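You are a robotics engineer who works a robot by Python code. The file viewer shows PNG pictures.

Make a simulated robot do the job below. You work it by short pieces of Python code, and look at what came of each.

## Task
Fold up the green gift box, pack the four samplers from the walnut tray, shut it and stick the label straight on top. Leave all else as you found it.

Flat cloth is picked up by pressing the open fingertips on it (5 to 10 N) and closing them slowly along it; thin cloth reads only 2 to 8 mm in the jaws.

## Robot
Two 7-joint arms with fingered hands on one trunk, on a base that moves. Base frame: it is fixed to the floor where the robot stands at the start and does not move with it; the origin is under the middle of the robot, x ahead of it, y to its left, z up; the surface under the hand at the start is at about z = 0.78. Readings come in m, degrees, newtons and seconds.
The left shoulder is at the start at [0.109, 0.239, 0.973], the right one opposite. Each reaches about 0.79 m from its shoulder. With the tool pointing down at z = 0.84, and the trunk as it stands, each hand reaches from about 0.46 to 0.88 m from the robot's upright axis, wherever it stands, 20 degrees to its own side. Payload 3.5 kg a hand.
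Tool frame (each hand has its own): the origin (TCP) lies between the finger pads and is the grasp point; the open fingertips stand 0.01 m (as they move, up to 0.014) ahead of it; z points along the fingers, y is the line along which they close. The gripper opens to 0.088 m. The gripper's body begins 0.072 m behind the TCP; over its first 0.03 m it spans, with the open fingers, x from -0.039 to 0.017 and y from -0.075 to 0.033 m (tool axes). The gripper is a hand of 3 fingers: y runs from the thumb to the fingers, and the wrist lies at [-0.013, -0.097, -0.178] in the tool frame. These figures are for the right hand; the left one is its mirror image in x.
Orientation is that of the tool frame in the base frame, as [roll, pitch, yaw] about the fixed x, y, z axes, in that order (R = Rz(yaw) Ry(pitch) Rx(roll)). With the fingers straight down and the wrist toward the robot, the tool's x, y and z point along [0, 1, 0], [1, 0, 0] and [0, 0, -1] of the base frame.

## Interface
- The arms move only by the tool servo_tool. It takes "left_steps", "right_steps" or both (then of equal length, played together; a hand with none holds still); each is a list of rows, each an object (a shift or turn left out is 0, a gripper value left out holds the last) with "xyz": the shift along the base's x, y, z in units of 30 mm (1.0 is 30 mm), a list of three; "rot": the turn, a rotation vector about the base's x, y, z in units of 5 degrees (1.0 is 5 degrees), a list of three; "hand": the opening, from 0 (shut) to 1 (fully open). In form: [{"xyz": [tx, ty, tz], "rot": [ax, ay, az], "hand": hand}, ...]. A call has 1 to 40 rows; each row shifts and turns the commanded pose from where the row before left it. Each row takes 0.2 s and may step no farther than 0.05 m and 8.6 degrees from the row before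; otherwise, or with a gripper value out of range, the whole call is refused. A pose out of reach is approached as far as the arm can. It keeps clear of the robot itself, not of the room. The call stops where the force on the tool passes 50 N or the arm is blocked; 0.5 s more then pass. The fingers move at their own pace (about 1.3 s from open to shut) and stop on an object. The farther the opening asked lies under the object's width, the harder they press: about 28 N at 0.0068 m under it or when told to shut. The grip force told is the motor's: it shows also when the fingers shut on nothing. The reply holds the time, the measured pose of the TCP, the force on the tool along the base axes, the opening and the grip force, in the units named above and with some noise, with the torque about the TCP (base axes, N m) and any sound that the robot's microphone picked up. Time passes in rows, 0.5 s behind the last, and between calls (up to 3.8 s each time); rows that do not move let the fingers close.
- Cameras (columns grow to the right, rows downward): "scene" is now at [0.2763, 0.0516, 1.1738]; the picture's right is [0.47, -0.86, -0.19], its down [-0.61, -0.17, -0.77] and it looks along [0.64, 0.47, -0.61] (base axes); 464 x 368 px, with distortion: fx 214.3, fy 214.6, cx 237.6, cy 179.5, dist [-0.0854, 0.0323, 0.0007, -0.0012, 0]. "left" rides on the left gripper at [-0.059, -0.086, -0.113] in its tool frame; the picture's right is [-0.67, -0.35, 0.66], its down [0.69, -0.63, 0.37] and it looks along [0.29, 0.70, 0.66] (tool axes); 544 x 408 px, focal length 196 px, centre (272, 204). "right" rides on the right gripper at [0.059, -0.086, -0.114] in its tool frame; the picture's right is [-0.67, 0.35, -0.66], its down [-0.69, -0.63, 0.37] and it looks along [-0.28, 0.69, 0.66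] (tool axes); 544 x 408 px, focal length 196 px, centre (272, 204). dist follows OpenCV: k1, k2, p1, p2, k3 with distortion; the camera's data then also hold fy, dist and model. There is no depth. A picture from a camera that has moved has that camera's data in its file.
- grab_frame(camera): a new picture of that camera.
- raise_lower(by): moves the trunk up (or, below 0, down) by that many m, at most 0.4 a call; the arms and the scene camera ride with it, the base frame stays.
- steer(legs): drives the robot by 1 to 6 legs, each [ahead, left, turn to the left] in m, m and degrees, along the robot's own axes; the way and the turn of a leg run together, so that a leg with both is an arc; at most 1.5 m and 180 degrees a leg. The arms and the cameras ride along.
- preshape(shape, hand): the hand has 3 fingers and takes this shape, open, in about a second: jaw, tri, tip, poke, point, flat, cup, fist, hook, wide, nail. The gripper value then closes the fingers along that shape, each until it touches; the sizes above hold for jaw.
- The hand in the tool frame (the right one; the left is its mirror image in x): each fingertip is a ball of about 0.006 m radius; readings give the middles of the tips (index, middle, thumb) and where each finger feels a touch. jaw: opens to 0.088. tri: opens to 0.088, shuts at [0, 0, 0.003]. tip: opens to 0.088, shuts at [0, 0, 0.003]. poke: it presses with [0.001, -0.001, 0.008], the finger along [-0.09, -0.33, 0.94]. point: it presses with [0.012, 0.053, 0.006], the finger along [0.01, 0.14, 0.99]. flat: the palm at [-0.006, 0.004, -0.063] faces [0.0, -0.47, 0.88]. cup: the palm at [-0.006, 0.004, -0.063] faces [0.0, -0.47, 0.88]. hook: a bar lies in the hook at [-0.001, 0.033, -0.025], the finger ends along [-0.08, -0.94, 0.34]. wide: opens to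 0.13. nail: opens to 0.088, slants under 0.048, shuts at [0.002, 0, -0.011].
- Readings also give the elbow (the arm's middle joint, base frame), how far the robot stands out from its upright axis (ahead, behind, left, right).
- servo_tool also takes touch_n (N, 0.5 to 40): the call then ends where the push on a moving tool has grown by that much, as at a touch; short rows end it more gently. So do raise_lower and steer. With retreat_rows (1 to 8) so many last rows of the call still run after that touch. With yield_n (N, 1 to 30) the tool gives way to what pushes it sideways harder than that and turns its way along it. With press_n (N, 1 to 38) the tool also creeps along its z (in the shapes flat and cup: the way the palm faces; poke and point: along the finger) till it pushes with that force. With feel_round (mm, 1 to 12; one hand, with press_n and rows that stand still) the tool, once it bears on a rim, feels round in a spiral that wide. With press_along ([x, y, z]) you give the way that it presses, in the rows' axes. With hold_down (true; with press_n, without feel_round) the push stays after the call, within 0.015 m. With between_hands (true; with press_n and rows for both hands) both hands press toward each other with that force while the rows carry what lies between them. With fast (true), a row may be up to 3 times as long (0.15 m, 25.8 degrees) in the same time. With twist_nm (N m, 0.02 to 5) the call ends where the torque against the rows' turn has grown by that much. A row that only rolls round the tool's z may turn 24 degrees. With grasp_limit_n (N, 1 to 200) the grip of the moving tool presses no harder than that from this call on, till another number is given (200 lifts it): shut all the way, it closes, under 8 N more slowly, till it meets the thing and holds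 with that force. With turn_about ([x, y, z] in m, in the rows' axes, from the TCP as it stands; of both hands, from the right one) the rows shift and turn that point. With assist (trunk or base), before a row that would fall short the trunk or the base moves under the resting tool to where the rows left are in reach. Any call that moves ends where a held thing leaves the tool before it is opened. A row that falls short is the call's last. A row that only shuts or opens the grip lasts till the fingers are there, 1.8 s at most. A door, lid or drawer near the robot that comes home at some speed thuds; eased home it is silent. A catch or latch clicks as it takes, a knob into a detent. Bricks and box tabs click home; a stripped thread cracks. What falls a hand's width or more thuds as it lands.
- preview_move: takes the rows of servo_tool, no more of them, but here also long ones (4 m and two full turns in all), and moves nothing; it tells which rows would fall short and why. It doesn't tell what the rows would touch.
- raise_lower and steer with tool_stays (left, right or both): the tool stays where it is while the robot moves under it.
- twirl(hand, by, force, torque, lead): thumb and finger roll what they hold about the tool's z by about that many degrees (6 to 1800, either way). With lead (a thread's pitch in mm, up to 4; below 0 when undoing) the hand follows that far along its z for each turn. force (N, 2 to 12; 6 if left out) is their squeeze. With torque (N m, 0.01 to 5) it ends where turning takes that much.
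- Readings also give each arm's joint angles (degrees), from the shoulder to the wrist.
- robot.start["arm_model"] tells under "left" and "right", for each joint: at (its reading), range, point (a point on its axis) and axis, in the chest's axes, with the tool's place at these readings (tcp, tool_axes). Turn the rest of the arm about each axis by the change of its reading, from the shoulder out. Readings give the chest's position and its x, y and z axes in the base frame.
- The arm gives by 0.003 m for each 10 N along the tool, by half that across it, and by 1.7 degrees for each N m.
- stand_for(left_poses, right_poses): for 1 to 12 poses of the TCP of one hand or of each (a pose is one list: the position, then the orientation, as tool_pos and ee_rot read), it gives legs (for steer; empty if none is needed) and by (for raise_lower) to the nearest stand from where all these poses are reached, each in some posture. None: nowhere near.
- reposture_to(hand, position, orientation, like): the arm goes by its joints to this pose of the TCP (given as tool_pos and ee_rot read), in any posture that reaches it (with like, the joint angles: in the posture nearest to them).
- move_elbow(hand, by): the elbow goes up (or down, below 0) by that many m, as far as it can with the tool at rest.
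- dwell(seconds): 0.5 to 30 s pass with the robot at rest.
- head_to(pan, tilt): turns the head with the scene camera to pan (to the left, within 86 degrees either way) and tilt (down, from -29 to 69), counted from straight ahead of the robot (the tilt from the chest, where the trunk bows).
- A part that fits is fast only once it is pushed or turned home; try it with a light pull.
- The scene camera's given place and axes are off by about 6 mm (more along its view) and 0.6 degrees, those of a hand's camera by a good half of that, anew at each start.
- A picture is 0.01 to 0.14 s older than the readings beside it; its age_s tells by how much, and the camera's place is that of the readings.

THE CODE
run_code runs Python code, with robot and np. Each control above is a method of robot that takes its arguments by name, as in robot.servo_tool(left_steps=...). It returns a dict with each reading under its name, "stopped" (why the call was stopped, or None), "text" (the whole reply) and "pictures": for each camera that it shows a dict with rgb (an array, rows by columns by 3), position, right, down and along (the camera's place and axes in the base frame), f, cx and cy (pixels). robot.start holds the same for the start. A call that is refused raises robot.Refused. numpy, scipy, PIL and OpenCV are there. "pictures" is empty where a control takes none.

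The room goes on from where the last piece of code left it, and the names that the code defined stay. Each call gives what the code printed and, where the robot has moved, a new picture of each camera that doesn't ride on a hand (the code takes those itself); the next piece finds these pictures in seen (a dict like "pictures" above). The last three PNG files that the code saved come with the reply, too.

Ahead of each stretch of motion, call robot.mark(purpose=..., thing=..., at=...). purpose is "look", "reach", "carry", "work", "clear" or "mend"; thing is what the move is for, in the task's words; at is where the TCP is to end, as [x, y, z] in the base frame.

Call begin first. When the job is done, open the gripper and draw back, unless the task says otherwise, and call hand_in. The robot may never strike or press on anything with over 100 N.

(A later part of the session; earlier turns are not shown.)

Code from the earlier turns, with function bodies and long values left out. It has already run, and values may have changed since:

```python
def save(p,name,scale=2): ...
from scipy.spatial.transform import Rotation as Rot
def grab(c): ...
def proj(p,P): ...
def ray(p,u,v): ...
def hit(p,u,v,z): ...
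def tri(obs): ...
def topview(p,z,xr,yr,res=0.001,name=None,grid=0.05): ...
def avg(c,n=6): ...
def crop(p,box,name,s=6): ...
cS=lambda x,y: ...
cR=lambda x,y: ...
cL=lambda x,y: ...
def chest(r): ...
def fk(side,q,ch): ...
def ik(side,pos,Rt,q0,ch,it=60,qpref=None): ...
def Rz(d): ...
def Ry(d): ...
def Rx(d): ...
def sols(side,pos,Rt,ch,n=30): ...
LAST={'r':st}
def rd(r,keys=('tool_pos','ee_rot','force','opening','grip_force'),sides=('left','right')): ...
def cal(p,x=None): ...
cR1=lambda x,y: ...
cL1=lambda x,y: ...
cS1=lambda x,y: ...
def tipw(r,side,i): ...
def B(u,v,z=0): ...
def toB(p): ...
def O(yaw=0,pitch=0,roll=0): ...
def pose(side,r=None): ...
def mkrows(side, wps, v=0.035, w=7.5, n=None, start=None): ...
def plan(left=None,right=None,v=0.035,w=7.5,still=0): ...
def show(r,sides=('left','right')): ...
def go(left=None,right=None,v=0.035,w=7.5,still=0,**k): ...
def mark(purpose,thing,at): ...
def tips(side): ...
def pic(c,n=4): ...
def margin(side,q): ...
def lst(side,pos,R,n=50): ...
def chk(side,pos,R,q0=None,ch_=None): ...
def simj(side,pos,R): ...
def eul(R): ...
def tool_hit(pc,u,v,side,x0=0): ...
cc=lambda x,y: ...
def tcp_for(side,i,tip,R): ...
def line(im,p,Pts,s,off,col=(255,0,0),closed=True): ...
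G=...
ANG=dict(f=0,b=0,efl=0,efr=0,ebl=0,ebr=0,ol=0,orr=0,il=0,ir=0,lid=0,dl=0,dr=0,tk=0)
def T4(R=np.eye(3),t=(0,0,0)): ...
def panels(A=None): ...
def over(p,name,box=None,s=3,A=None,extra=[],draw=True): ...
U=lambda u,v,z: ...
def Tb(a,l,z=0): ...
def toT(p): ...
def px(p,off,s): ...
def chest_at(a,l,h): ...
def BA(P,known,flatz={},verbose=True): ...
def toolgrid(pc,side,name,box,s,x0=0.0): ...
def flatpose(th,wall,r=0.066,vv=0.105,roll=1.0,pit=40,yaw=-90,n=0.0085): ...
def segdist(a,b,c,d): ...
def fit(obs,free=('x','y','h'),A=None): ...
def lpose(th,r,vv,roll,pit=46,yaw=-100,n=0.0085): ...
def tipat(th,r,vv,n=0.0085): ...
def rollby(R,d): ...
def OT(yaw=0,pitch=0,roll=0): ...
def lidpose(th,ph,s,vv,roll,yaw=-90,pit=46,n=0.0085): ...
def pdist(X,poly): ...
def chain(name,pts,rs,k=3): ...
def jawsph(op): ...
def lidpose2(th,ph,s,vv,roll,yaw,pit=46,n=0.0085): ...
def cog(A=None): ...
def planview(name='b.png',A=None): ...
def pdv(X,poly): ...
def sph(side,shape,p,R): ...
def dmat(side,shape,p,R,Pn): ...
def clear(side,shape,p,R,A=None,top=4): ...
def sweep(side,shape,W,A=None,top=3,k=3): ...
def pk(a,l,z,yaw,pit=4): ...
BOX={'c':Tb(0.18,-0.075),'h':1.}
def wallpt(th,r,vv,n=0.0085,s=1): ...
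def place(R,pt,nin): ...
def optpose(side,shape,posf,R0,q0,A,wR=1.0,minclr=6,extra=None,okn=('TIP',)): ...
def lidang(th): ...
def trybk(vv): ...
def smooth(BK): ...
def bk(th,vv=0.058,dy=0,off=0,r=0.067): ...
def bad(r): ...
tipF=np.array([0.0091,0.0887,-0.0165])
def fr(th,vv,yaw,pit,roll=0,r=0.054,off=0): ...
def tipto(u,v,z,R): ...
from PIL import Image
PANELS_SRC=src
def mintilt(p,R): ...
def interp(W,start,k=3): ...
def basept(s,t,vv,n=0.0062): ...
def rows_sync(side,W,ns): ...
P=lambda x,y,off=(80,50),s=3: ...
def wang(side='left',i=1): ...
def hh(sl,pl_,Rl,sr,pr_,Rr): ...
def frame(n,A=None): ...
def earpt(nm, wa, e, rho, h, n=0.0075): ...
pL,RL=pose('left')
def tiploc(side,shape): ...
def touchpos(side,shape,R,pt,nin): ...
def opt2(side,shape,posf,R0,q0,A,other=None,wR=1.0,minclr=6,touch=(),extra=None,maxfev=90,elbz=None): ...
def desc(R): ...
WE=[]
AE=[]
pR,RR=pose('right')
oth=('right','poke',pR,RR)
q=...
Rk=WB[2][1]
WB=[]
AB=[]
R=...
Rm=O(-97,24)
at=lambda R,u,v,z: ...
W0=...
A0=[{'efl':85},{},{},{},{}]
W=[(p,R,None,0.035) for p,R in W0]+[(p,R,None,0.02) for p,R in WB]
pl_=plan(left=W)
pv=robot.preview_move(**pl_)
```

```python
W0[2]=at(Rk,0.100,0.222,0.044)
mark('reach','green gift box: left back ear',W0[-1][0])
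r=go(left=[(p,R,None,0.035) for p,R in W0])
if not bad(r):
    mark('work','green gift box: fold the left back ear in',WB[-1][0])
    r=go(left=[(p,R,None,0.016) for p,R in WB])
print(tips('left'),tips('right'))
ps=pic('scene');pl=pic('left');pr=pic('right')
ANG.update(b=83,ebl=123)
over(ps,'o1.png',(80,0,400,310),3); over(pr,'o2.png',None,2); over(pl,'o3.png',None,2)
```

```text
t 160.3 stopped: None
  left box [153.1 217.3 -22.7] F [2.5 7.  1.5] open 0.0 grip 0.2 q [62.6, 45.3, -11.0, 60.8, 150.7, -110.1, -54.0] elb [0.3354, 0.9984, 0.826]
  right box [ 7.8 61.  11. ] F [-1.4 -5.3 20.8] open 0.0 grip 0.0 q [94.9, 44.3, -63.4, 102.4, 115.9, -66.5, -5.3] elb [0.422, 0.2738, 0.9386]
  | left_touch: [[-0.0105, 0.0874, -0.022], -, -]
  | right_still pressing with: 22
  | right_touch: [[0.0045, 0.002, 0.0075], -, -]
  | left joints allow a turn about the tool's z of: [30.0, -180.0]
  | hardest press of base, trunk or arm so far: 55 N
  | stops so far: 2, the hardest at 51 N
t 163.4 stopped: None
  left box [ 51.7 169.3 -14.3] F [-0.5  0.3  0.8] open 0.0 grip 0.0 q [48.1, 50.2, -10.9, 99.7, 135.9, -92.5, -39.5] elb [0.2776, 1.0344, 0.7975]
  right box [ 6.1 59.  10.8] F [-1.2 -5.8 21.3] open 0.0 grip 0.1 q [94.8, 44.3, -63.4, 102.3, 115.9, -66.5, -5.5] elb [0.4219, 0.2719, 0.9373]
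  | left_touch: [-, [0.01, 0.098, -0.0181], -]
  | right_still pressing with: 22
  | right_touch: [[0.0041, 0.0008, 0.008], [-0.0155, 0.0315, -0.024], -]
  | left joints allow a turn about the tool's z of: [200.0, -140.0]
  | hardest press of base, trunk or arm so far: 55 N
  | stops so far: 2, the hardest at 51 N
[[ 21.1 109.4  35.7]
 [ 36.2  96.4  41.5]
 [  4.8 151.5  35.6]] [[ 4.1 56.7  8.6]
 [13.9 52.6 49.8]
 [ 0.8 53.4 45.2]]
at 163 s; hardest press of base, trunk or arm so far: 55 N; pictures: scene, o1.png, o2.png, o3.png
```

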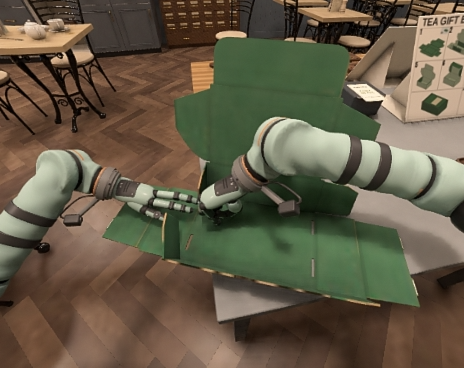

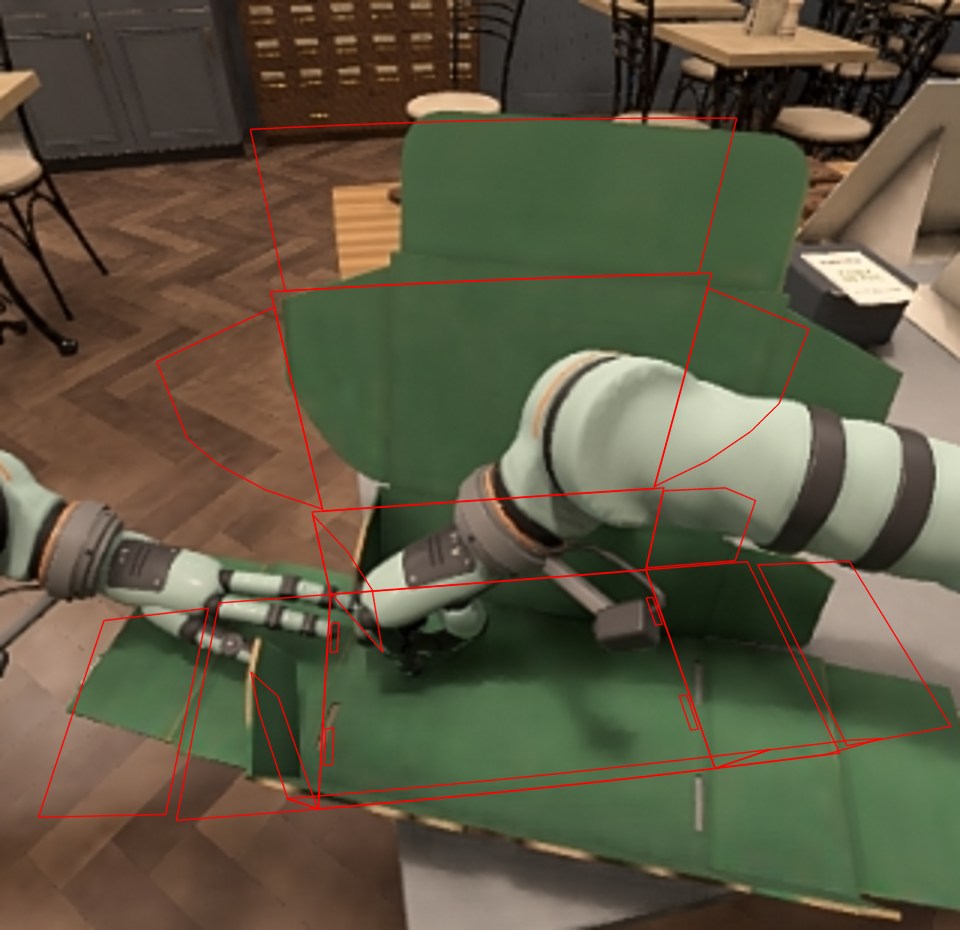

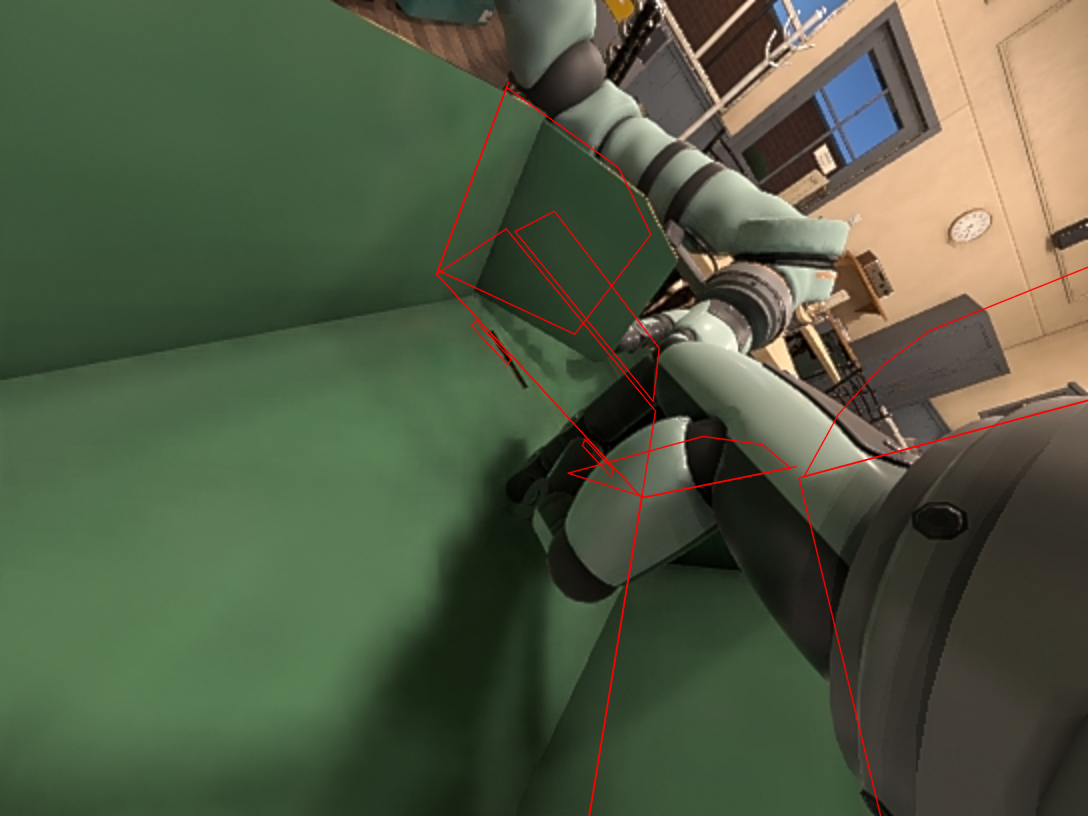

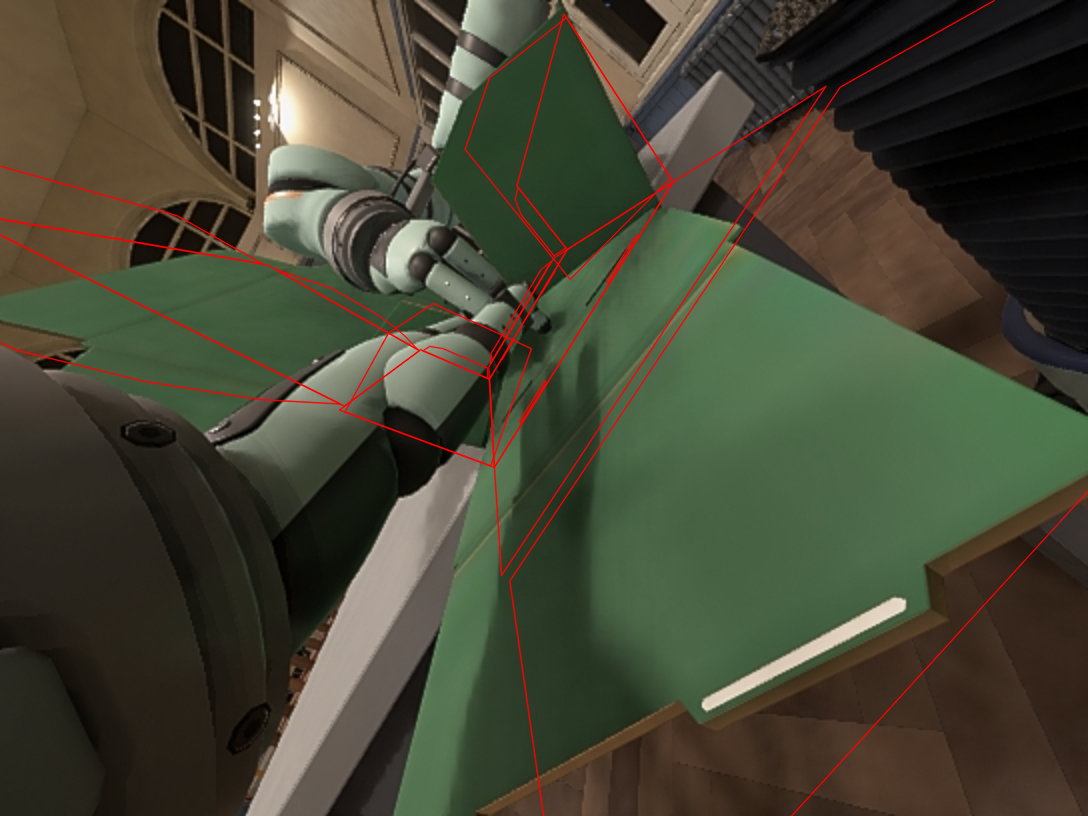

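```python
over(ps,'o1.png',(90,150,260,290),7,draw=False); over(ps,'o2.png',(270,170,440,320),7,draw=False); over(ps,'o3.png',(160,20,400,180),5,draw=False)
```

```text
at 163 s; hardest press of base, trunk or arm so far: 55 N; pictures: o1.png, o2.png, o3.png
```

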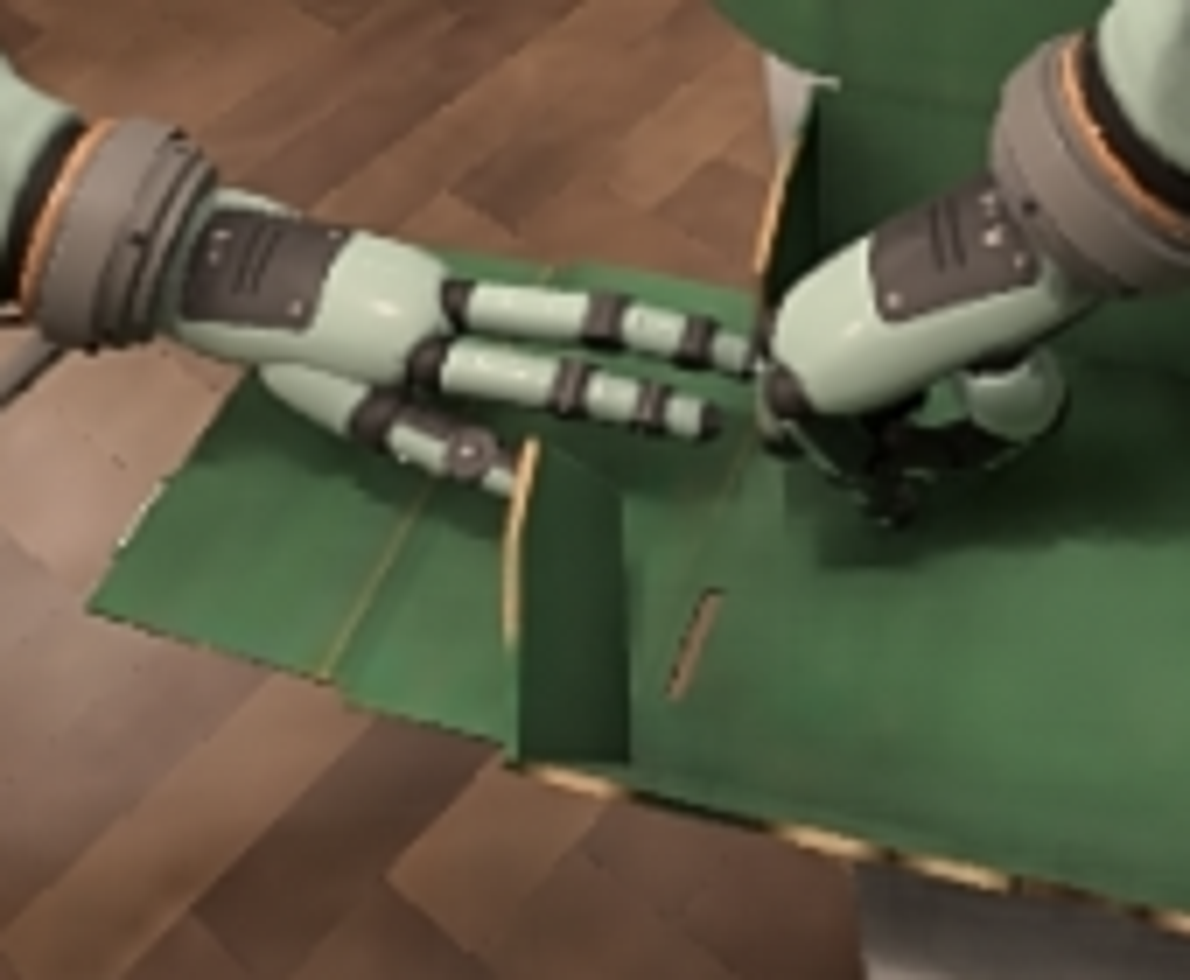

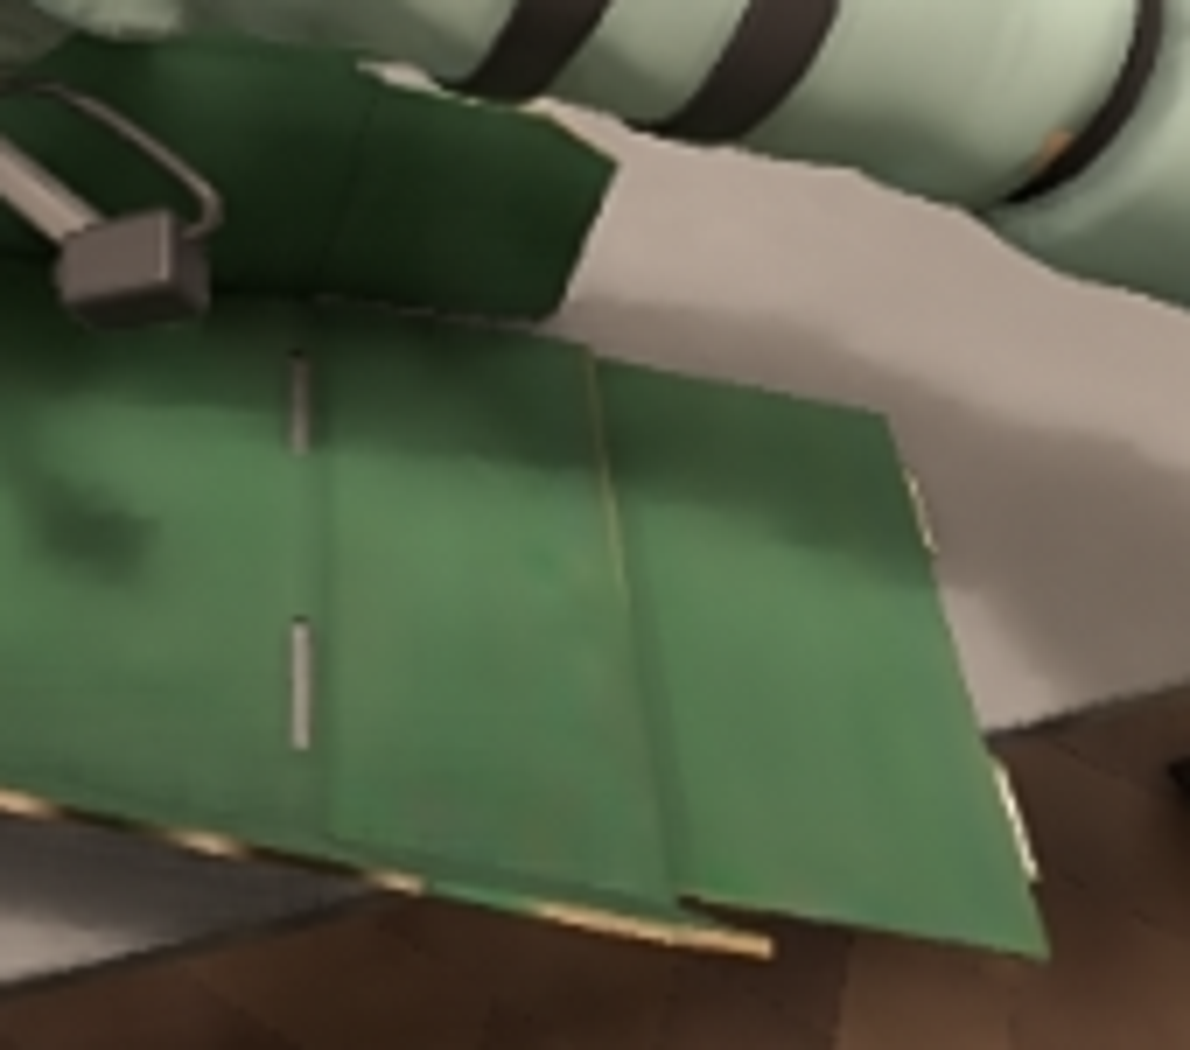

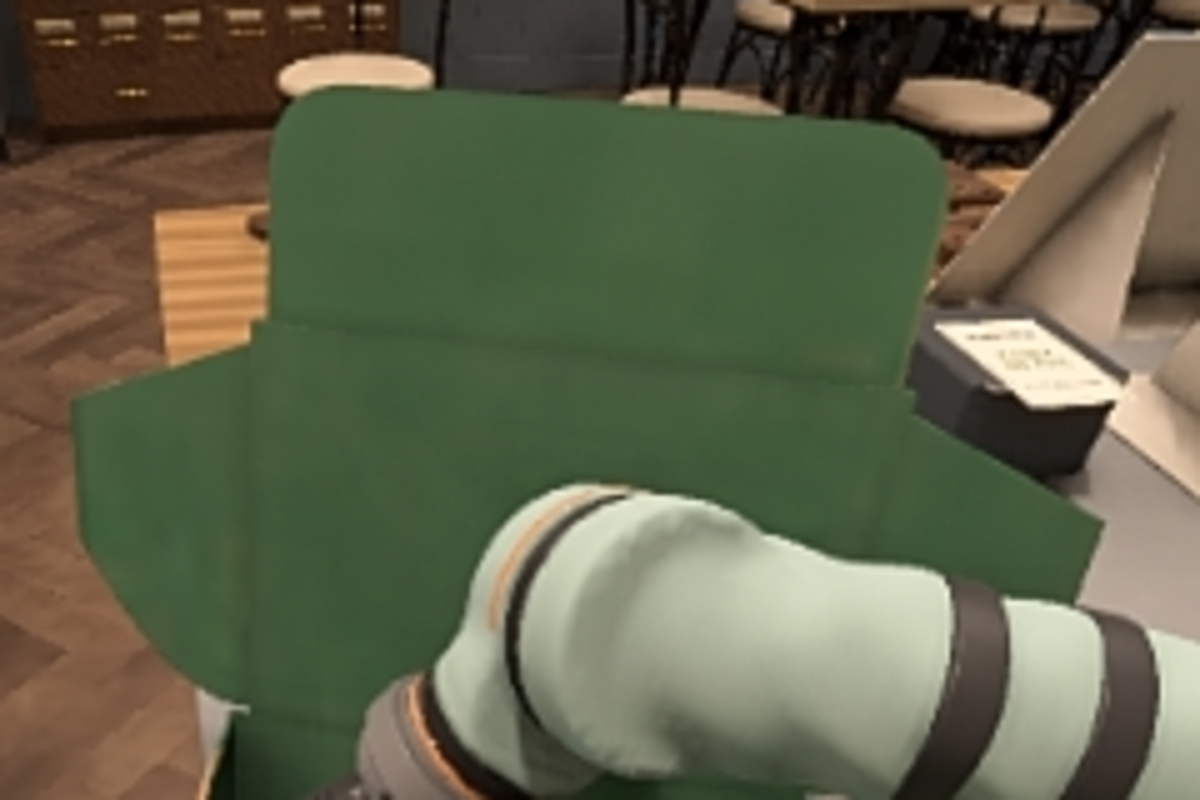

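```python
P1=lambda x,y:P(x,y,(90,150),7); P2=lambda x,y:P(x,y,(270,170),7); P3=lambda x,y:P(x,y,(160,20),5); PH=lambda x,y:(x/2,y/2)
BOX['h']-=22; BOX['c']=BOX['c']+[-0.02,0,0]; ANG.update(b=70,ebl=95,efl=65,f=73)
obs=[(ps,*P1(88,610),'il',1),(ps,*P1(508,765),'f',2),(ps,*P1(510,640),'efl',3),(ps,*P1(532,438),'efl',2),(ps,*P1(812,88),'b',2),(ps,*P1(760,265),'ebl',3),
(ps,*P2(1050,960),'ir',1),(ps,*P2(886,415),'ir',2),(ps,*P2(318,300),'base',3),(ps,*P2(330,835),'base',0),(ps,*P2(425,885),'f',1),(ps,*P2(618,165),'ebr',2),(ps,*P2(378,88),'b',1),
(ps,*P3(252,322),'lid',2),(ps,*P3(915,392),'lid',1),(pr,*PH(476,293),'base',1),(pr,*PH(545,120),'f',2),(pr,*PH(678,260),'efl',2),(pl,*PH(660,205),'base',1),(pl,*PH(563,12),'f',2),(pl,*PH(435,185),'efl',2),(pl,*PH(740,226),'ol',1)]
fit(obs,('x','y','h','f','b','lid','efl','ebl','ol','ebr'))
over(ps,'o1.png',(80,0,440,330),3); over(pr,'o2.png',None,2); over(pl,'o3.png',None,2)
Pn=panels()
for n in ('base','il','ir','or'): print(n,np.round(toT(Pn[n])[:,:2]*1000) if False else [tuple(np.round(toT(x)[:2]*1000)) for x in Pn[n]])
print('cog',np.round(toT(cog()[0])*1000)); print(tips('left'),tips('right'))
```

```text
{'x': 465.0, 'y': 581.9, 'h': -11.3, 'f': 69.6, 'b': 79.8, 'lid': -13.6, 'efl': 70.8, 'ebl': 95.1, 'ol': 0.5, 'ebr': -7.3} res [ 0.3  0.1 12.9  1.3  2.5  8.3  1.1  0.7  1.   1.7  0.4  0.8  1.6  0.5  0.5  2.4  1.7  0.3  1.6  1.9  0.4  0.7]
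base [(np.float64(10.0), np.float64(-160.0)), (np.float64(103.0), np.float64(57.0)), (np.float64(246.0), np.float64(-5.0)), (np.float64(153.0), np.float64(-222.0))]
il [(np.float64(142.0), np.float64(136.0)), (np.float64(175.0), np.float64(204.0)), (np.float64(304.0), np.float64(148.0)), (np.float64(278.0), np.float64(78.0))]
ir [(np.float64(-22.0), np.float64(-243.0)), (np.float64(-48.0), np.float64(-314.0)), (np.float64(81.0), np.float64(-369.0)), (np.float64(114.0), np.float64(-301.0))]
or [(np.float64(10.0), np.float64(-160.0)), (np.float64(-23.0), np.float64(-235.0)), (np.float64(121.0), np.float64(-297.0)), (np.float64(153.0), np.float64(-222.0))]
cog [ 164. -100.   65.]
[[  7.3 124.9  35.7]
 [ 25.7 117.2  41.5]
 [-21.2 159.9  35.6]] [[ 7.4 69.6  8.6]
 [18.  68.7 49.8]
 [ 5.3 65.4 45.2]]
at 163 s; hardest press of base, trunk or arm so far: 55 N; pictures: o1.png, o2.png, o3.png
```

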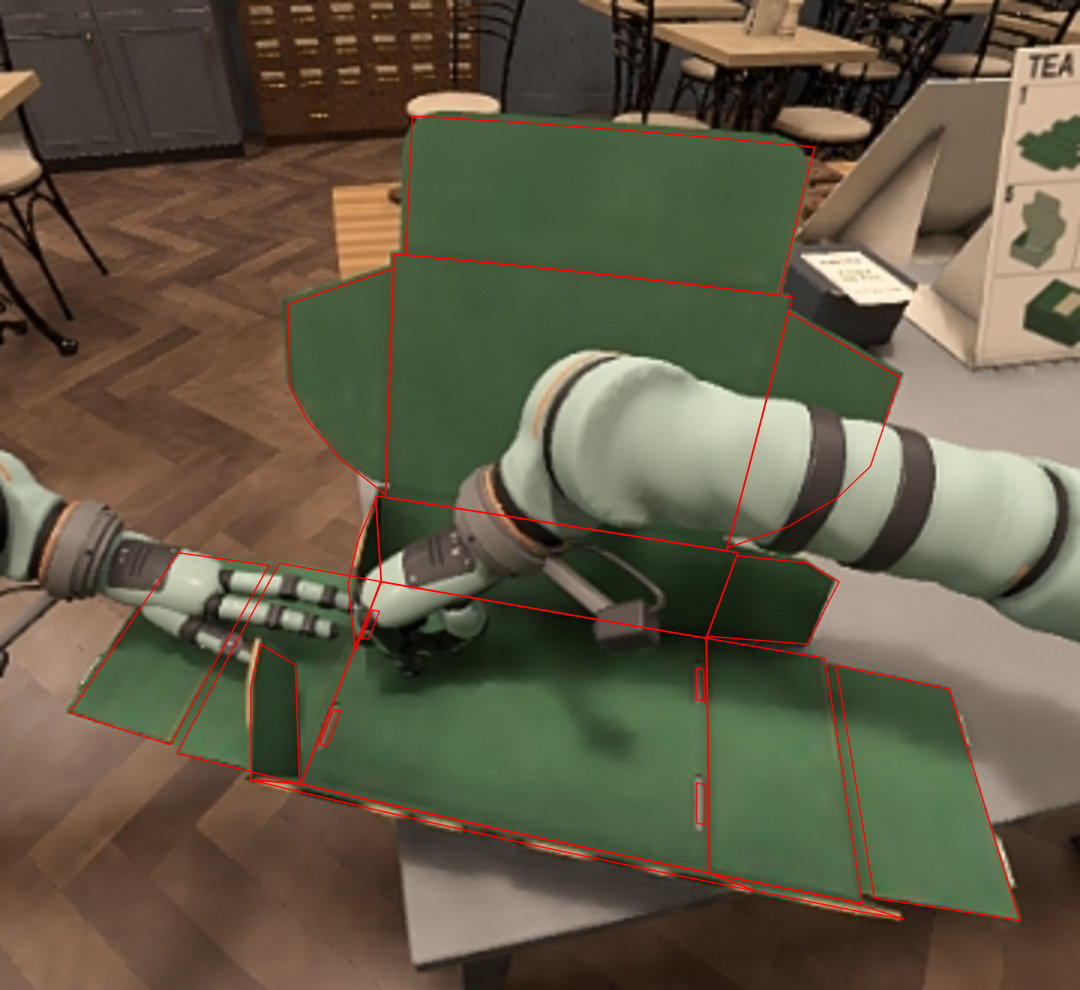

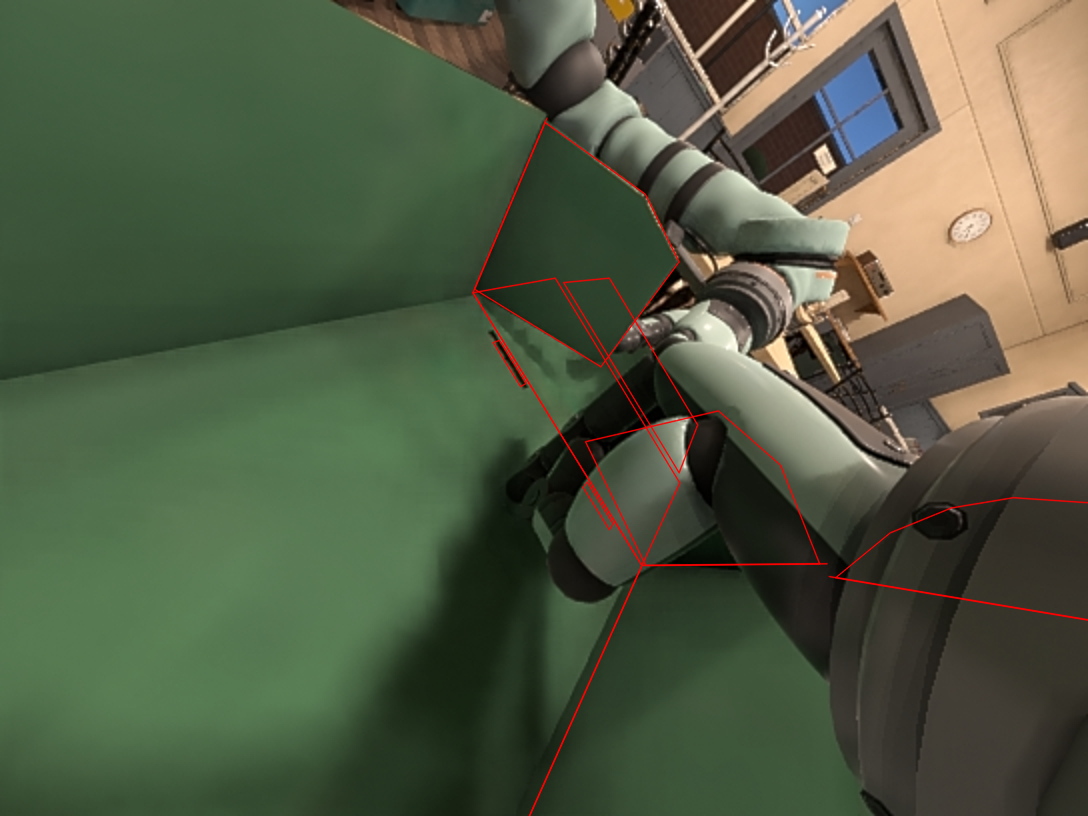

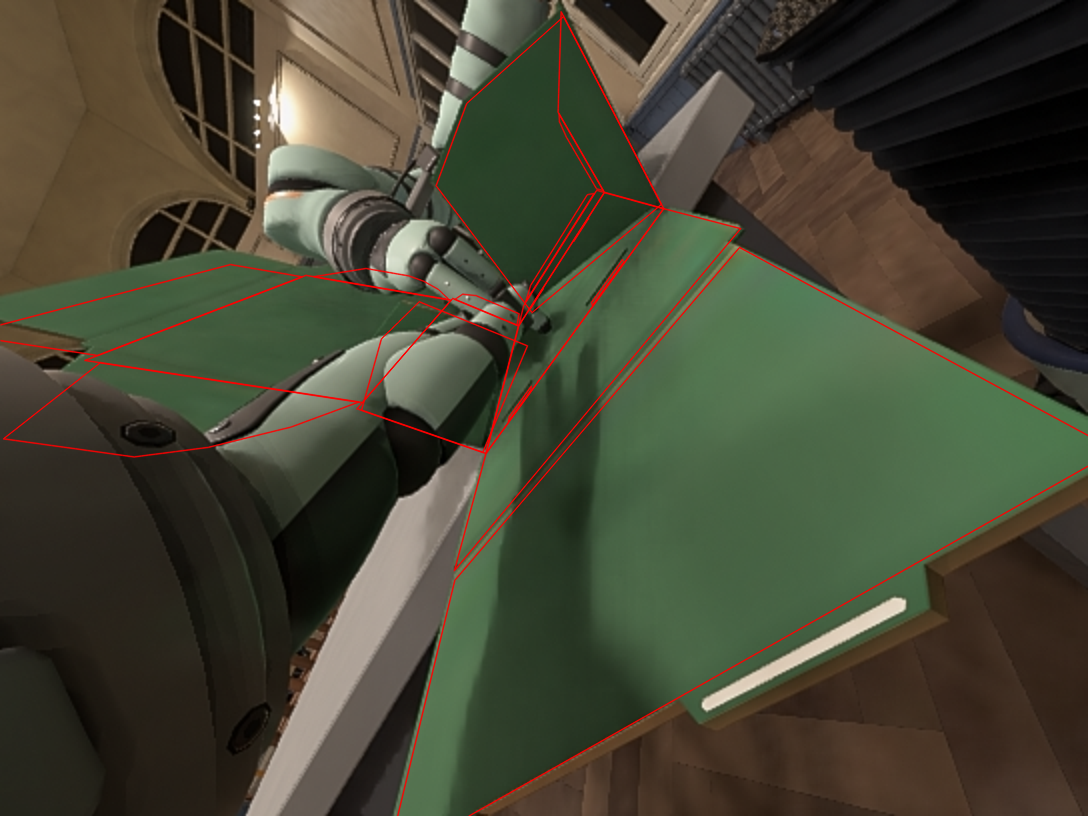

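```python
ANG.update(ebr=0,ol=0)
def chainpts(c0,be):
    d=lambda a:np.array([np.cos(np.radians(a)),np.sin(np.radians(a))])
    H=np.array([0.118,0.0018]); C1=H+G['ho']*d(c0); C2=C1+G['st']*d(c0+be/2); return H,C1,C2,d(c0),d(c0+be)
def Qpt(c0,be,rho,n=0,s=1,u=0.0):
    H,C1,C2,d0,d1=chainpts(c0,be); p=C2+rho*d1+n*np.array([d1[1],-d1[0]]); return B(u,s*p[0],p[1])   # n>0: outer face
def Opt(c0,r_,n=0,s=1,u=0.0):
    H,C1,C2,d0,d1=chainpts(c0,0); p=H+r_*d0+n*np.array([d0[1],-d0[0]]); return B(u,s*p[0],p[1])
def RU(a): return Rot.from_rotvec(U(1,0,0)*np.radians(a)).as_matrix()
def chest_at(dx,dy,dh):
    c,C=chest(LAST['r']); b=np.array([-0.007,0.594,0]); Rr=Rz(dh); return (b+[dx,dy,0]+Rr@(c-b),Rr@C)
print(chest(LAST['r'])); print([k for k in LAST['r'] if 'base' in k or 'stand' in k])
for nm_,ch_ in [('now',chest(LAST['r'])),('new',chest_at(-0.06,0.09,-12.5))]:
  for gam in (0,25):
    q=np.array(LAST['r']['left_joint angles']); print(nm_,gam)
    for c0,be,pit in [(0,0,68),(5,45,35),(8,90,0),(10,125,-30),(50,90,-30),(90,55,-30)]:
        R=RU(68-pit)@Rz(gam)@O(-90,68); p=Qpt(c0,be,0.060)
        q,e=ik('left',p,R,q,ch_); P_=fk('left',q,ch_)[2]
        print('  ',c0,be,np.round(q).astype(int),'e%.3f'%e,'elb',np.round(toT(P_[3]),2),clear('left',0.0,p,R,{'ol':c0,'il':be,'ebl':72,'b':72,'lid':0},9).replace('TIP','T'))
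```

```text
(array([0.0732, 0.5977, 0.9782]), array([[ 0.9286, -0.0174,  0.3706],
       [ 0.0162,  0.9998,  0.0062],
       [-0.3707,  0.0002,  0.9288]]))
['stands out', 'hardest press of base, trunk or arm so far']
now 0
   0 0 [  49   38    9   59  162 -144  -22] e0.153 elb [ 0.04  0.36 -0.01] idxT-il:-3 midT-il:-3 thbT-il:1 thb0-il:1 idx0-il:7 mid0-il:7 thb1-il:26 idx1-il:26 mid1-il:27
   5 45 [  54   43    7   85  162 -131  -13] e0.008 elb [0.06 0.36 0.02] midT-il:-1 idxT-il:-1 thbT-il:0 thb0-il:5 idx0-il:6 mid0-il:6 idx1-il:22 mid1-il:22 thb1-il:27
   8 90 [  70   50  -13  101  148 -131    5] e0.000 elb [0.1  0.36 0.09] thbT-il:-1 idxT-il:0 midT-il:0 idx0-il:4 mid0-il:5 thb0-il:7 idx1-il:19 mid1-il:20 thb1-il:30
   10 125 [  89   49  -41  106  142 -138   24] e0.000 elb [0.14 0.31 0.15] thbT-il:-2 idxT-il:1 midT-il:1 idx0-il:4 mid0-il:5 thb0-il:8 mid0-ebl:11 midT-ebl:15 idx0-efl:16
   50 90 [  99   47  -45  103  148 -138   28] e0.000 elb [0.15 0.28 0.19] thbT-il:-2 idxT-il:1 midT-il:1 idx0-il:3 mid0-il:4 thb0-il:8 idx1-il:17 mid1-il:18 thb1-il:32
   90 55 [ 106   39  -49   99  147 -136   33] e0.000 elb [0.15 0.23 0.21] thbT-il:-3 idxT-il:2 midT-il:2 idx0-il:2 mid0-il:3 thb0-il:9 idx1-il:17 mid1-il:17 thb1-il:33
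now 25
   0 0 [ 31  34  14  86 162 -96 -51] e0.000 elb [-0.04  0.38 -0.06] idxT-il:-3 midT-il:-3 thbT-il:1 thb0-il:1 idx0-il:7 mid0-il:7 thb1-il:21 idx1-il:26 mid1-il:27
   5 45 [ 37  51   9 106 140 -87 -39] e0.000 elb [-0.01  0.43  0.01] midT-il:-2 idxT-il:-0 thbT-il:0 thb0-il:5 mid0-il:5 idx0-il:6 idx1-il:21 mid1-il:23 thb1-il:23
   8 90 [ 59  66 -14 122 119 -89 -15] e0.000 elb [0.06 0.44 0.11] midT-il:-2 thbT-il:-1 idxT-il:1 mid0-il:3 idx0-il:6 thb0-il:6 idx1-il:19 mid1-il:20 thb1-il:26
   10 125 [  88   61  -46  127  110 -110   10] e0.000 elb [0.12 0.36 0.17] thbT-il:-2 midT-il:-1 idxT-il:2 mid0-il:2 idx0-il:5 thb0-il:7 mid0-ebl:13 idx0-efl:14 midT-ebl:15
   50 90 [  99   57  -49  124  118 -114   17] e0.000 elb [0.14 0.33 0.21] thbT-il:-2 midT-il:-1 mid0-il:1 idxT-il:3 idx0-il:5 thb0-il:7 idx1-il:17 mid1-il:18 thb1-il:28
   90 55 [ 108   48  -54  120  119 -116   25] e0.000 elb [0.15 0.27 0.23] thbT-il:-3 midT-il:-2 mid0-il:-0 idxT-il:3 idx0-il:4 thb0-il:8 idx1-il:16 mid1-il:18 thb1-il:29
new 0
   0 0 [  47   28   29   65  162 -140  -20] e0.060 elb [ 0.04  0.34 -0.04] idxT-il:-3 midT-il:-3 thbT-il:1 thb0-il:1 idx0-il:7 mid0-il:7 thb1-il:26 idx1-il:26 mid1-il:27
   5 45 [  52   37   21   87  155 -135   -5] e0.000 elb [ 0.07  0.36 -0.  ] midT-il:-1 idxT-il:-1 thbT-il:0 thb0-il:5 idx0-il:6 mid0-il:6 idx1-il:22 mid1-il:22 thb1-il:27
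   8 90 [  67   47   -4   98  143 -137   13] e0.000 elb [0.12 0.35 0.07] thbT-il:-1 idxT-il:0 midT-il:0 idx0-il:4 mid0-il:5 thb0-il:7 idx1-il:19 mid1-il:20 thb1-il:30
   10 125 [  86   48  -36   98  141 -145   30] e0.000 elb [0.15 0.31 0.14] thbT-il:-2 idxT-il:1 midT-il:1 idx0-il:4 mid0-il:5 thb0-il:8 mid0-ebl:11 midT-ebl:15 idx0-efl:16
   50 90 [  96   46  -41   94  146 -145   34] e0.000 elb [0.15 0.28 0.18] thbT-il:-2 idxT-il:1 midT-il:1 idx0-il:3 mid0-il:4 thb0-il:8 idx1-il:17 mid1-il:18 thb1-il:32
   90 55 [ 103   38  -44   88  145 -144   37] e0.000 elb [0.15 0.22 0.2 ] thbT-il:-3 idxT-il:2 midT-il:2 idx0-il:2 mid0-il:3 thb0-il:9 idx1-il:17 mid1-il:17 thb1-il:33
new 25
   0 0 [ 26  36  16  90 158 -82 -59] e0.000 elb [-0.04  0.43 -0.06] idxT-il:-3 midT-il:-3 thbT-il:1 thb0-il:1 idx0-il:7 mid0-il:7 thb1-il:21 idx1-il:26 mid1-il:27
   5 45 [ 30  59  10 109 134 -69 -43] e0.000 elb [0.02 0.49 0.03] midT-il:-2 idxT-il:-0 thbT-il:0 thb0-il:5 mid0-il:5 idx0-il:6 idx1-il:21 mid1-il:23 thb1-il:23
   8 90 [ 62  77 -22 120 112 -75 -13] e0.000 elb [0.09 0.47 0.16] midT-il:-2 thbT-il:-1 idxT-il:1 mid0-il:3 idx0-il:6 thb0-il:6 idx1-il:19 mid1-il:20 thb1-il:26
   10 125 [  92   65  -51  121  107 -106   14] e0.000 elb [0.14 0.37 0.19] thbT-il:-2 midT-il:-1 idxT-il:2 mid0-il:2 idx0-il:5 thb0-il:7 mid0-ebl:13 idx0-efl:14 midT-ebl:15
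   50 90 [ 102   60  -54  116  115 -112   19] e0.000 elb [0.15 0.33 0.22] thbT-il:-2 midT-il:-1 mid0-il:1 idxT-il:3 idx0-il:5 thb0-il:7 idx1-il:17 mid1-il:18 thb1-il:28
   90 55 [ 109   50  -58  110  116 -114   25] e0.000 elb [0.15 0.27 0.24] thbT-il:-3 midT-il:-2 mid0-il:-0 idxT-il:3 idx0-il:4 thb0-il:8 idx1-il:16 mid1-il:18 thb1-il:29
at 163 s; hardest press of base, trunk or arm so far: 55 N; pictures: none, as the robot has not moved
```

```python
import cv2
def rect(p,u0,u1,v0,v1,z=0.0028,res=0.00025,name='t.png',step=0.01):
    vs=np.arange(v1,v0,-res); us=np.arange(u1,u0,-res); V_,U_=np.meshgrid(vs,us)
    X=BOX['c']+np.stack([U_,V_,np.full_like(U_,z)],-1).reshape(-1,3)@Rz(BOX['h']).T
    uv=np.array(proj(p,X)) if np.array(proj(p,X[:2])).shape==(2,2) else np.array([proj(p,x) for x in X])
    if uv.shape[0]==2: uv=uv.T
    im=cv2.remap(np.asarray(p['rgb']).astype(np.uint8),uv[:,0].reshape(U_.shape).astype(np.float32)-0.5,uv[:,1].reshape(U_.shape).astype(np.float32)-0.5,cv2.INTER_CUBIC)
    im=np.ascontiguousarray(np.clip(im*1.4,0,255).astype(np.uint8))
    for v in np.arange(np.ceil(v0/step)*step,v1,step):
        x=int(round((v1-v)/res)); cv2.line(im,(x,0),(x,10),(255,255,0),1); cv2.line(im,(x,im.shape[0]-10),(x,im.shape[0]),(255,255,0),1); cv2.putText(im,'%d'%round(v*1000),(x-12,22),0,0.35,(255,255,0),1)
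    for u in np.arange(np.ceil(u0/step)*step,u1,step):
        y=int(round((u1-u)/res)); cv2.line(im,(0,y),(10,y),(255,255,0),1); cv2.putText(im,'%d'%round(u*1000),(12,y+4),0,0.35,(255,255,0),1)
    Image.fromarray(im).save(name)
rect(pl,-0.095,0.095,0.09,0.30,name='t1.png'); rect(ps,-0.095,0.095,-0.30,-0.09,name='t2.png'); rect(ps,-0.095,0.095,0.09,0.30,name='t3.png')
```

```text
at 163 s; hardest press of base, trunk or arm so far: 55 N; pictures: t1.png, t2.png, t3.png
```

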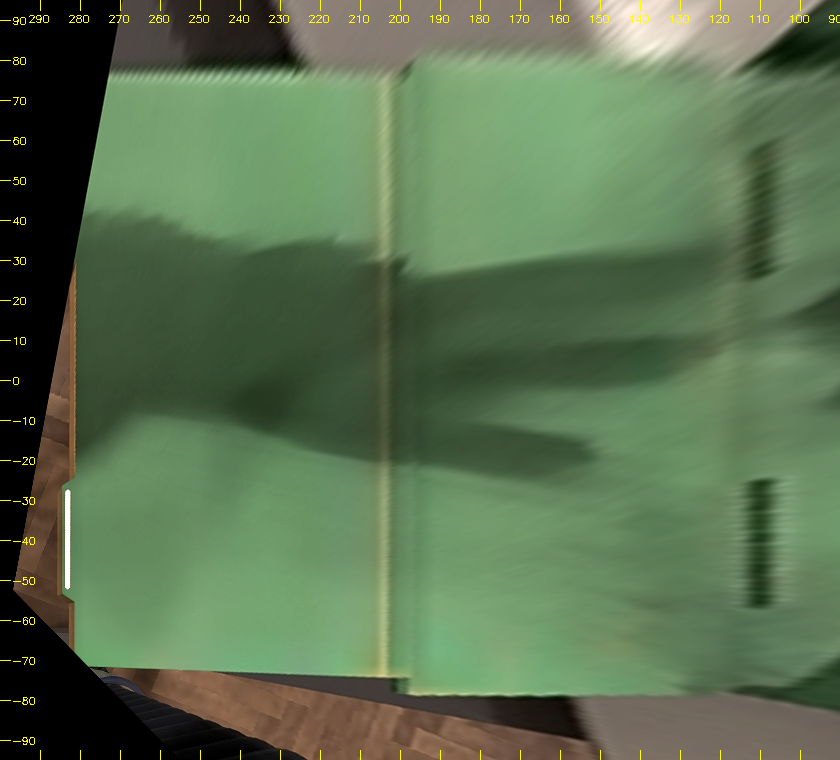

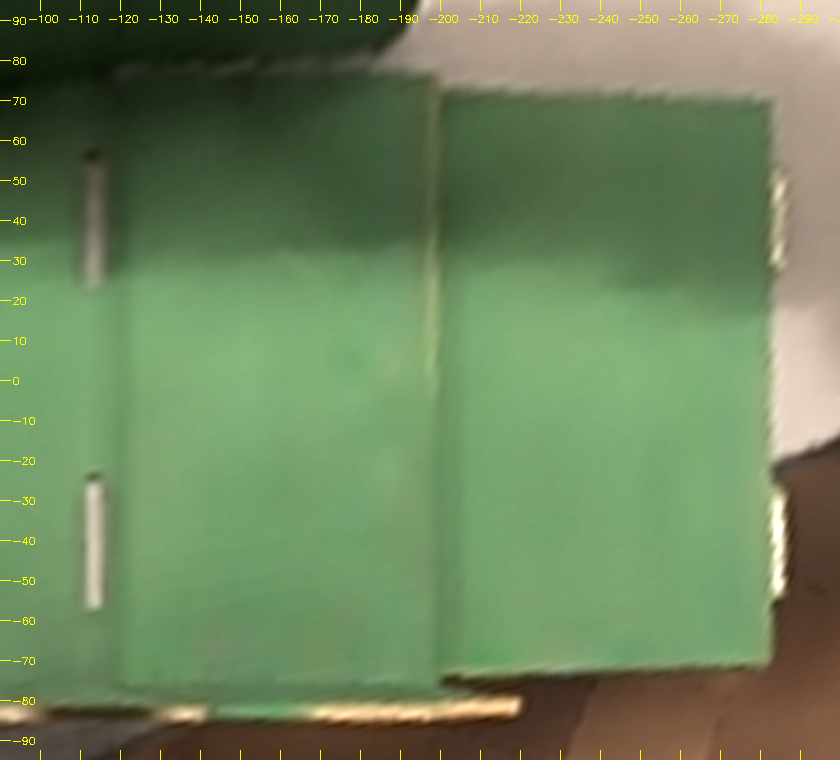

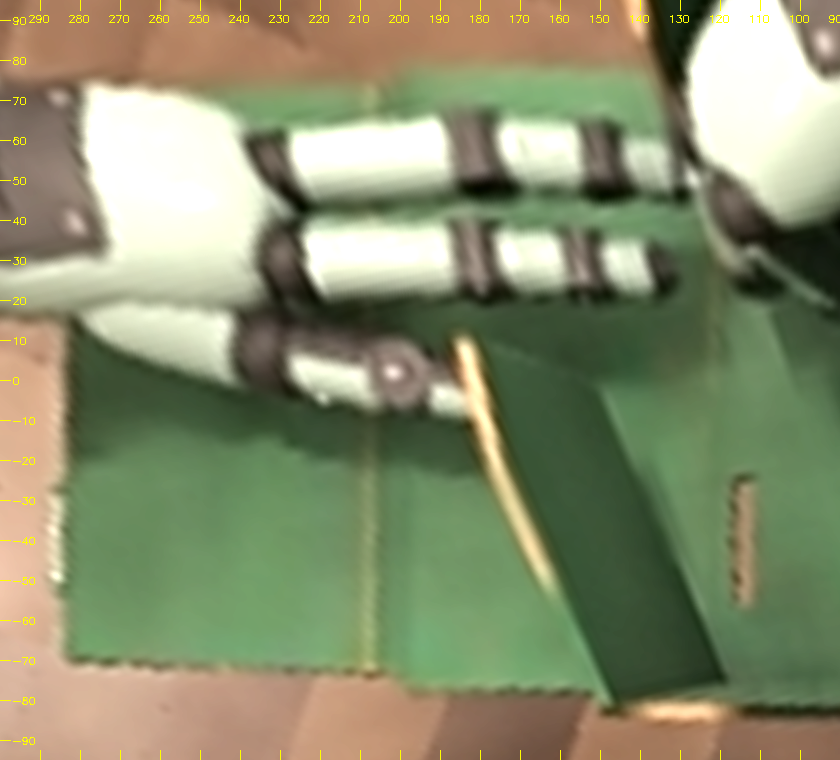

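```python
G.update(ho=0.078,hi=0.0765); 
src=PANELS_SRC.replace("(0,s*b,0)); add('o'","(0,s*(b+0.003),0)); add('o'"); exec(src); PANELS_SRC=src
def chainpts(c0,be):
    d=lambda a:np.array([np.cos(np.radians(a)),np.sin(np.radians(a))])
    H=np.array([0.121,0.0018]); C1=H+G['ho']*d(c0); C2=C1+G['st']*d(c0+be/2); return H,C1,C2,d(c0),d(c0+be)
pL,RL=pose('left'); pR,RR=pose('right')
Rh=O(84,4)
t0=tipw(LAST['r'],'right',0)
WR=[(pR+[0,0,0.016],RR),(tcp_for('right',0,B(-0.004,0.0,0.026),O(92,4)),O(92,4)),(tcp_for('right',0,B(-0.010,-0.035,0.020),Rh),Rh),(tcp_for('right',0,B(-0.010,-0.035,0.0095),Rh),Rh)]
sweep('right','poke',WR,{'lid':0,'b':75,'ebl':60},4,1)
print(robot.preview_move(**plan(right=WR))['text'][:200])
print(clear('left','flat',pL+U(0.0,0.046,0.002),RL,{'ebl':55,'b':70},4))
```

```text
0 1.0 [ 96  44 -63 102 118 -68  -5] e0.000 elb [ 0.02 -0.38  0.17] idxTIP-base:14 idxTIP-table:16 wrist-lid:18 idx0-base:25
1 1.0 [ 94  61 -65 121 104 -60  18] e0.000 elb [-0.03 -0.44  0.19] idxTIP-base:16 idxTIP-table:18 idx0-base:26 idx0-table:28
2 1.0 [ 92  68 -65 129  97 -58  28] e0.000 elb [-0.06 -0.47  0.2 ] idxTIP-base:10 idxTIP-table:12 idx0-base:20 idx0-table:22
3 1.0 [ 90  68 -65 129  94 -57  28] e0.000 elb [-0.06 -0.47  0.19] idxTIP-base:-1 idxTIP-table:1 idx0-base:9 idx0-table:11
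every row is in reach
right fingertips at the last pose, as now bent (base frame): [[0.45, 0.552, 0.78], [0.459, 0.545, 0.821], [0.446, 0.549, 0.817]]
midTIP-ebl:0 mid0-ebl:12 idxTIP-ebl:17 idx0-ebl:26
at 163 s; hardest press of base, trunk or arm so far: 55 N; pictures: scene
```

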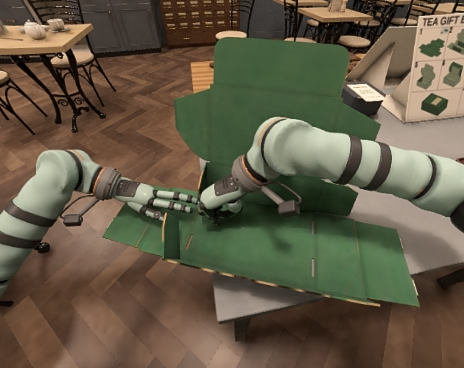

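```python
pl1=pL+U(0.010,0.048,0.0)
print(clear('left','flat',pl1,RL,{'ebl':52,'b':70},4))
mark('mend','green gift box: ease the back ear to free the holder',pl1)
r=go(left=[(pL+U(0.002,0.024,0),RL),(pl1,RL)],v=0.026)
if not bad(r):
    mark('reach','green gift box: hold the base further right',WR[-1][0])
    r=go(right=[WR[0]+(None,0.016),WR[1]+(None,0.035),WR[2]+(None,0.03),WR[3]+(None,0.008)],w=7.5)
if not bad(r):
    mark('work','green gift box: hold the base down',WR[-1][0])
    r=show(robot.servo_tool(right_steps=[{'xyz':[0,0,0]}]*4,press_n=22,press_along=[0,0,-1],hold_down=True))
print(tips('left'),tips('right'))
ps=pic('scene');pl=pic('left');pr=pic('right')
ANG.update(b=70,ebl=55,lid=0)
over(ps,'o1.png',(80,0,440,330),3); over(pr,'o2.png',None,2); over(pl,'o3.png',None,2)
```

```text
midTIP-ebl:1 idxTIP-ebl:10 mid0-ebl:10 idx0-ebl:20
t 164.3 stopped: None
  left box [ 26.5 240.5 -13.7] F [0.3 0.1 0.3] open 0.0 grip 0.1 q [49.2, 53.3, -9.4, 91.6, 143.0, -98.4, -43.9] elb [0.276, 1.0486, 0.8163]
  right box [ 8.6 72.2 10.8] F [-0.2 -6.4 22.4] open 0.0 grip 0.0 q [94.8, 44.3, -63.4, 102.3, 116.0, -66.5, -5.4] elb [0.4219, 0.2719, 0.9373]
  | right_still pressing with: 22
  | right_touch: [[0.0039, 0.0011, 0.0086], -, -]
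  | left joints allow a turn about the tool's z of: [40.0, -160.0]
  | hardest press of base, trunk or arm so far: 55 N
  | stops so far: 2, the hardest at 51 N
t 166.4 stopped: None
  left box [ 27.  241.4 -15.7] F [-0.   0.6 -0.2] open 0.0 grip 0.1 q [49.1, 53.3, -9.4, 91.6, 142.8, -98.3, -43.9] elb [0.276, 1.0486, 0.8163]
  right box [ -6.9 -29.2  10.8] F [ 2.1  3.5 21.7] open 0.0 grip 0.1 q [88.8, 67.7, -63.3, 129.4, 94.3, -57.7, 28.6] elb [0.3655, 0.1664, 0.9632]
  | right_touch: [[0.004, 0.0016, 0.0077], -, -]
  | right joints allow a turn about the tool's z of: [90.0, -100.0]
  | hardest press of base, trunk or arm so far: 55 N
  | stops so far: 2, the hardest at 51 N
t 167.6 stopped: None
  left box [ 27.2 241.2 -15.4] F [ 0.2  0.2 -0.6] open 0.0 grip 0.1 q [49.1, 53.3, -9.4, 91.7, 142.8, -98.3, -43.8] elb [0.276, 1.0486, 0.8163]
  right box [ -7.  -29.6  10.9] F [ 2.5  0.7 20.2] open 0.0 grip 0.1 q [88.9, 67.7, -63.3, 129.4, 94.4, -57.8, 28.6] elb [0.3655, 0.1664, 0.9632]
  | left_mean force: [0.16, 0.2, 0.03]
  | right_mean force: [2.39, 1.32, 22.23]
  | right_still pressing with: 22
  | right_touch: [[0.0044, 0.0025, 0.009], -, -]
  | right joints allow a turn about the tool's z of: [90.0, -100.0]
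  | hardest press of base, trunk or arm so far: 55 N
  | stops so far: 2, the hardest at 51 N
[[ 16.5 174.5  34.4]
 [ 37.5 168.7  34. ]
 [-11.9 209.6  34.5]] [[ -8.3 -29.5   9.7]
 [  0.  -36.2  49.7]
 [-12.3 -34.5  45.4]]
at 168 s; hardest press of base, trunk or arm so far: 55 N; pictures: scene, o1.png, o2.png, o3.png
```

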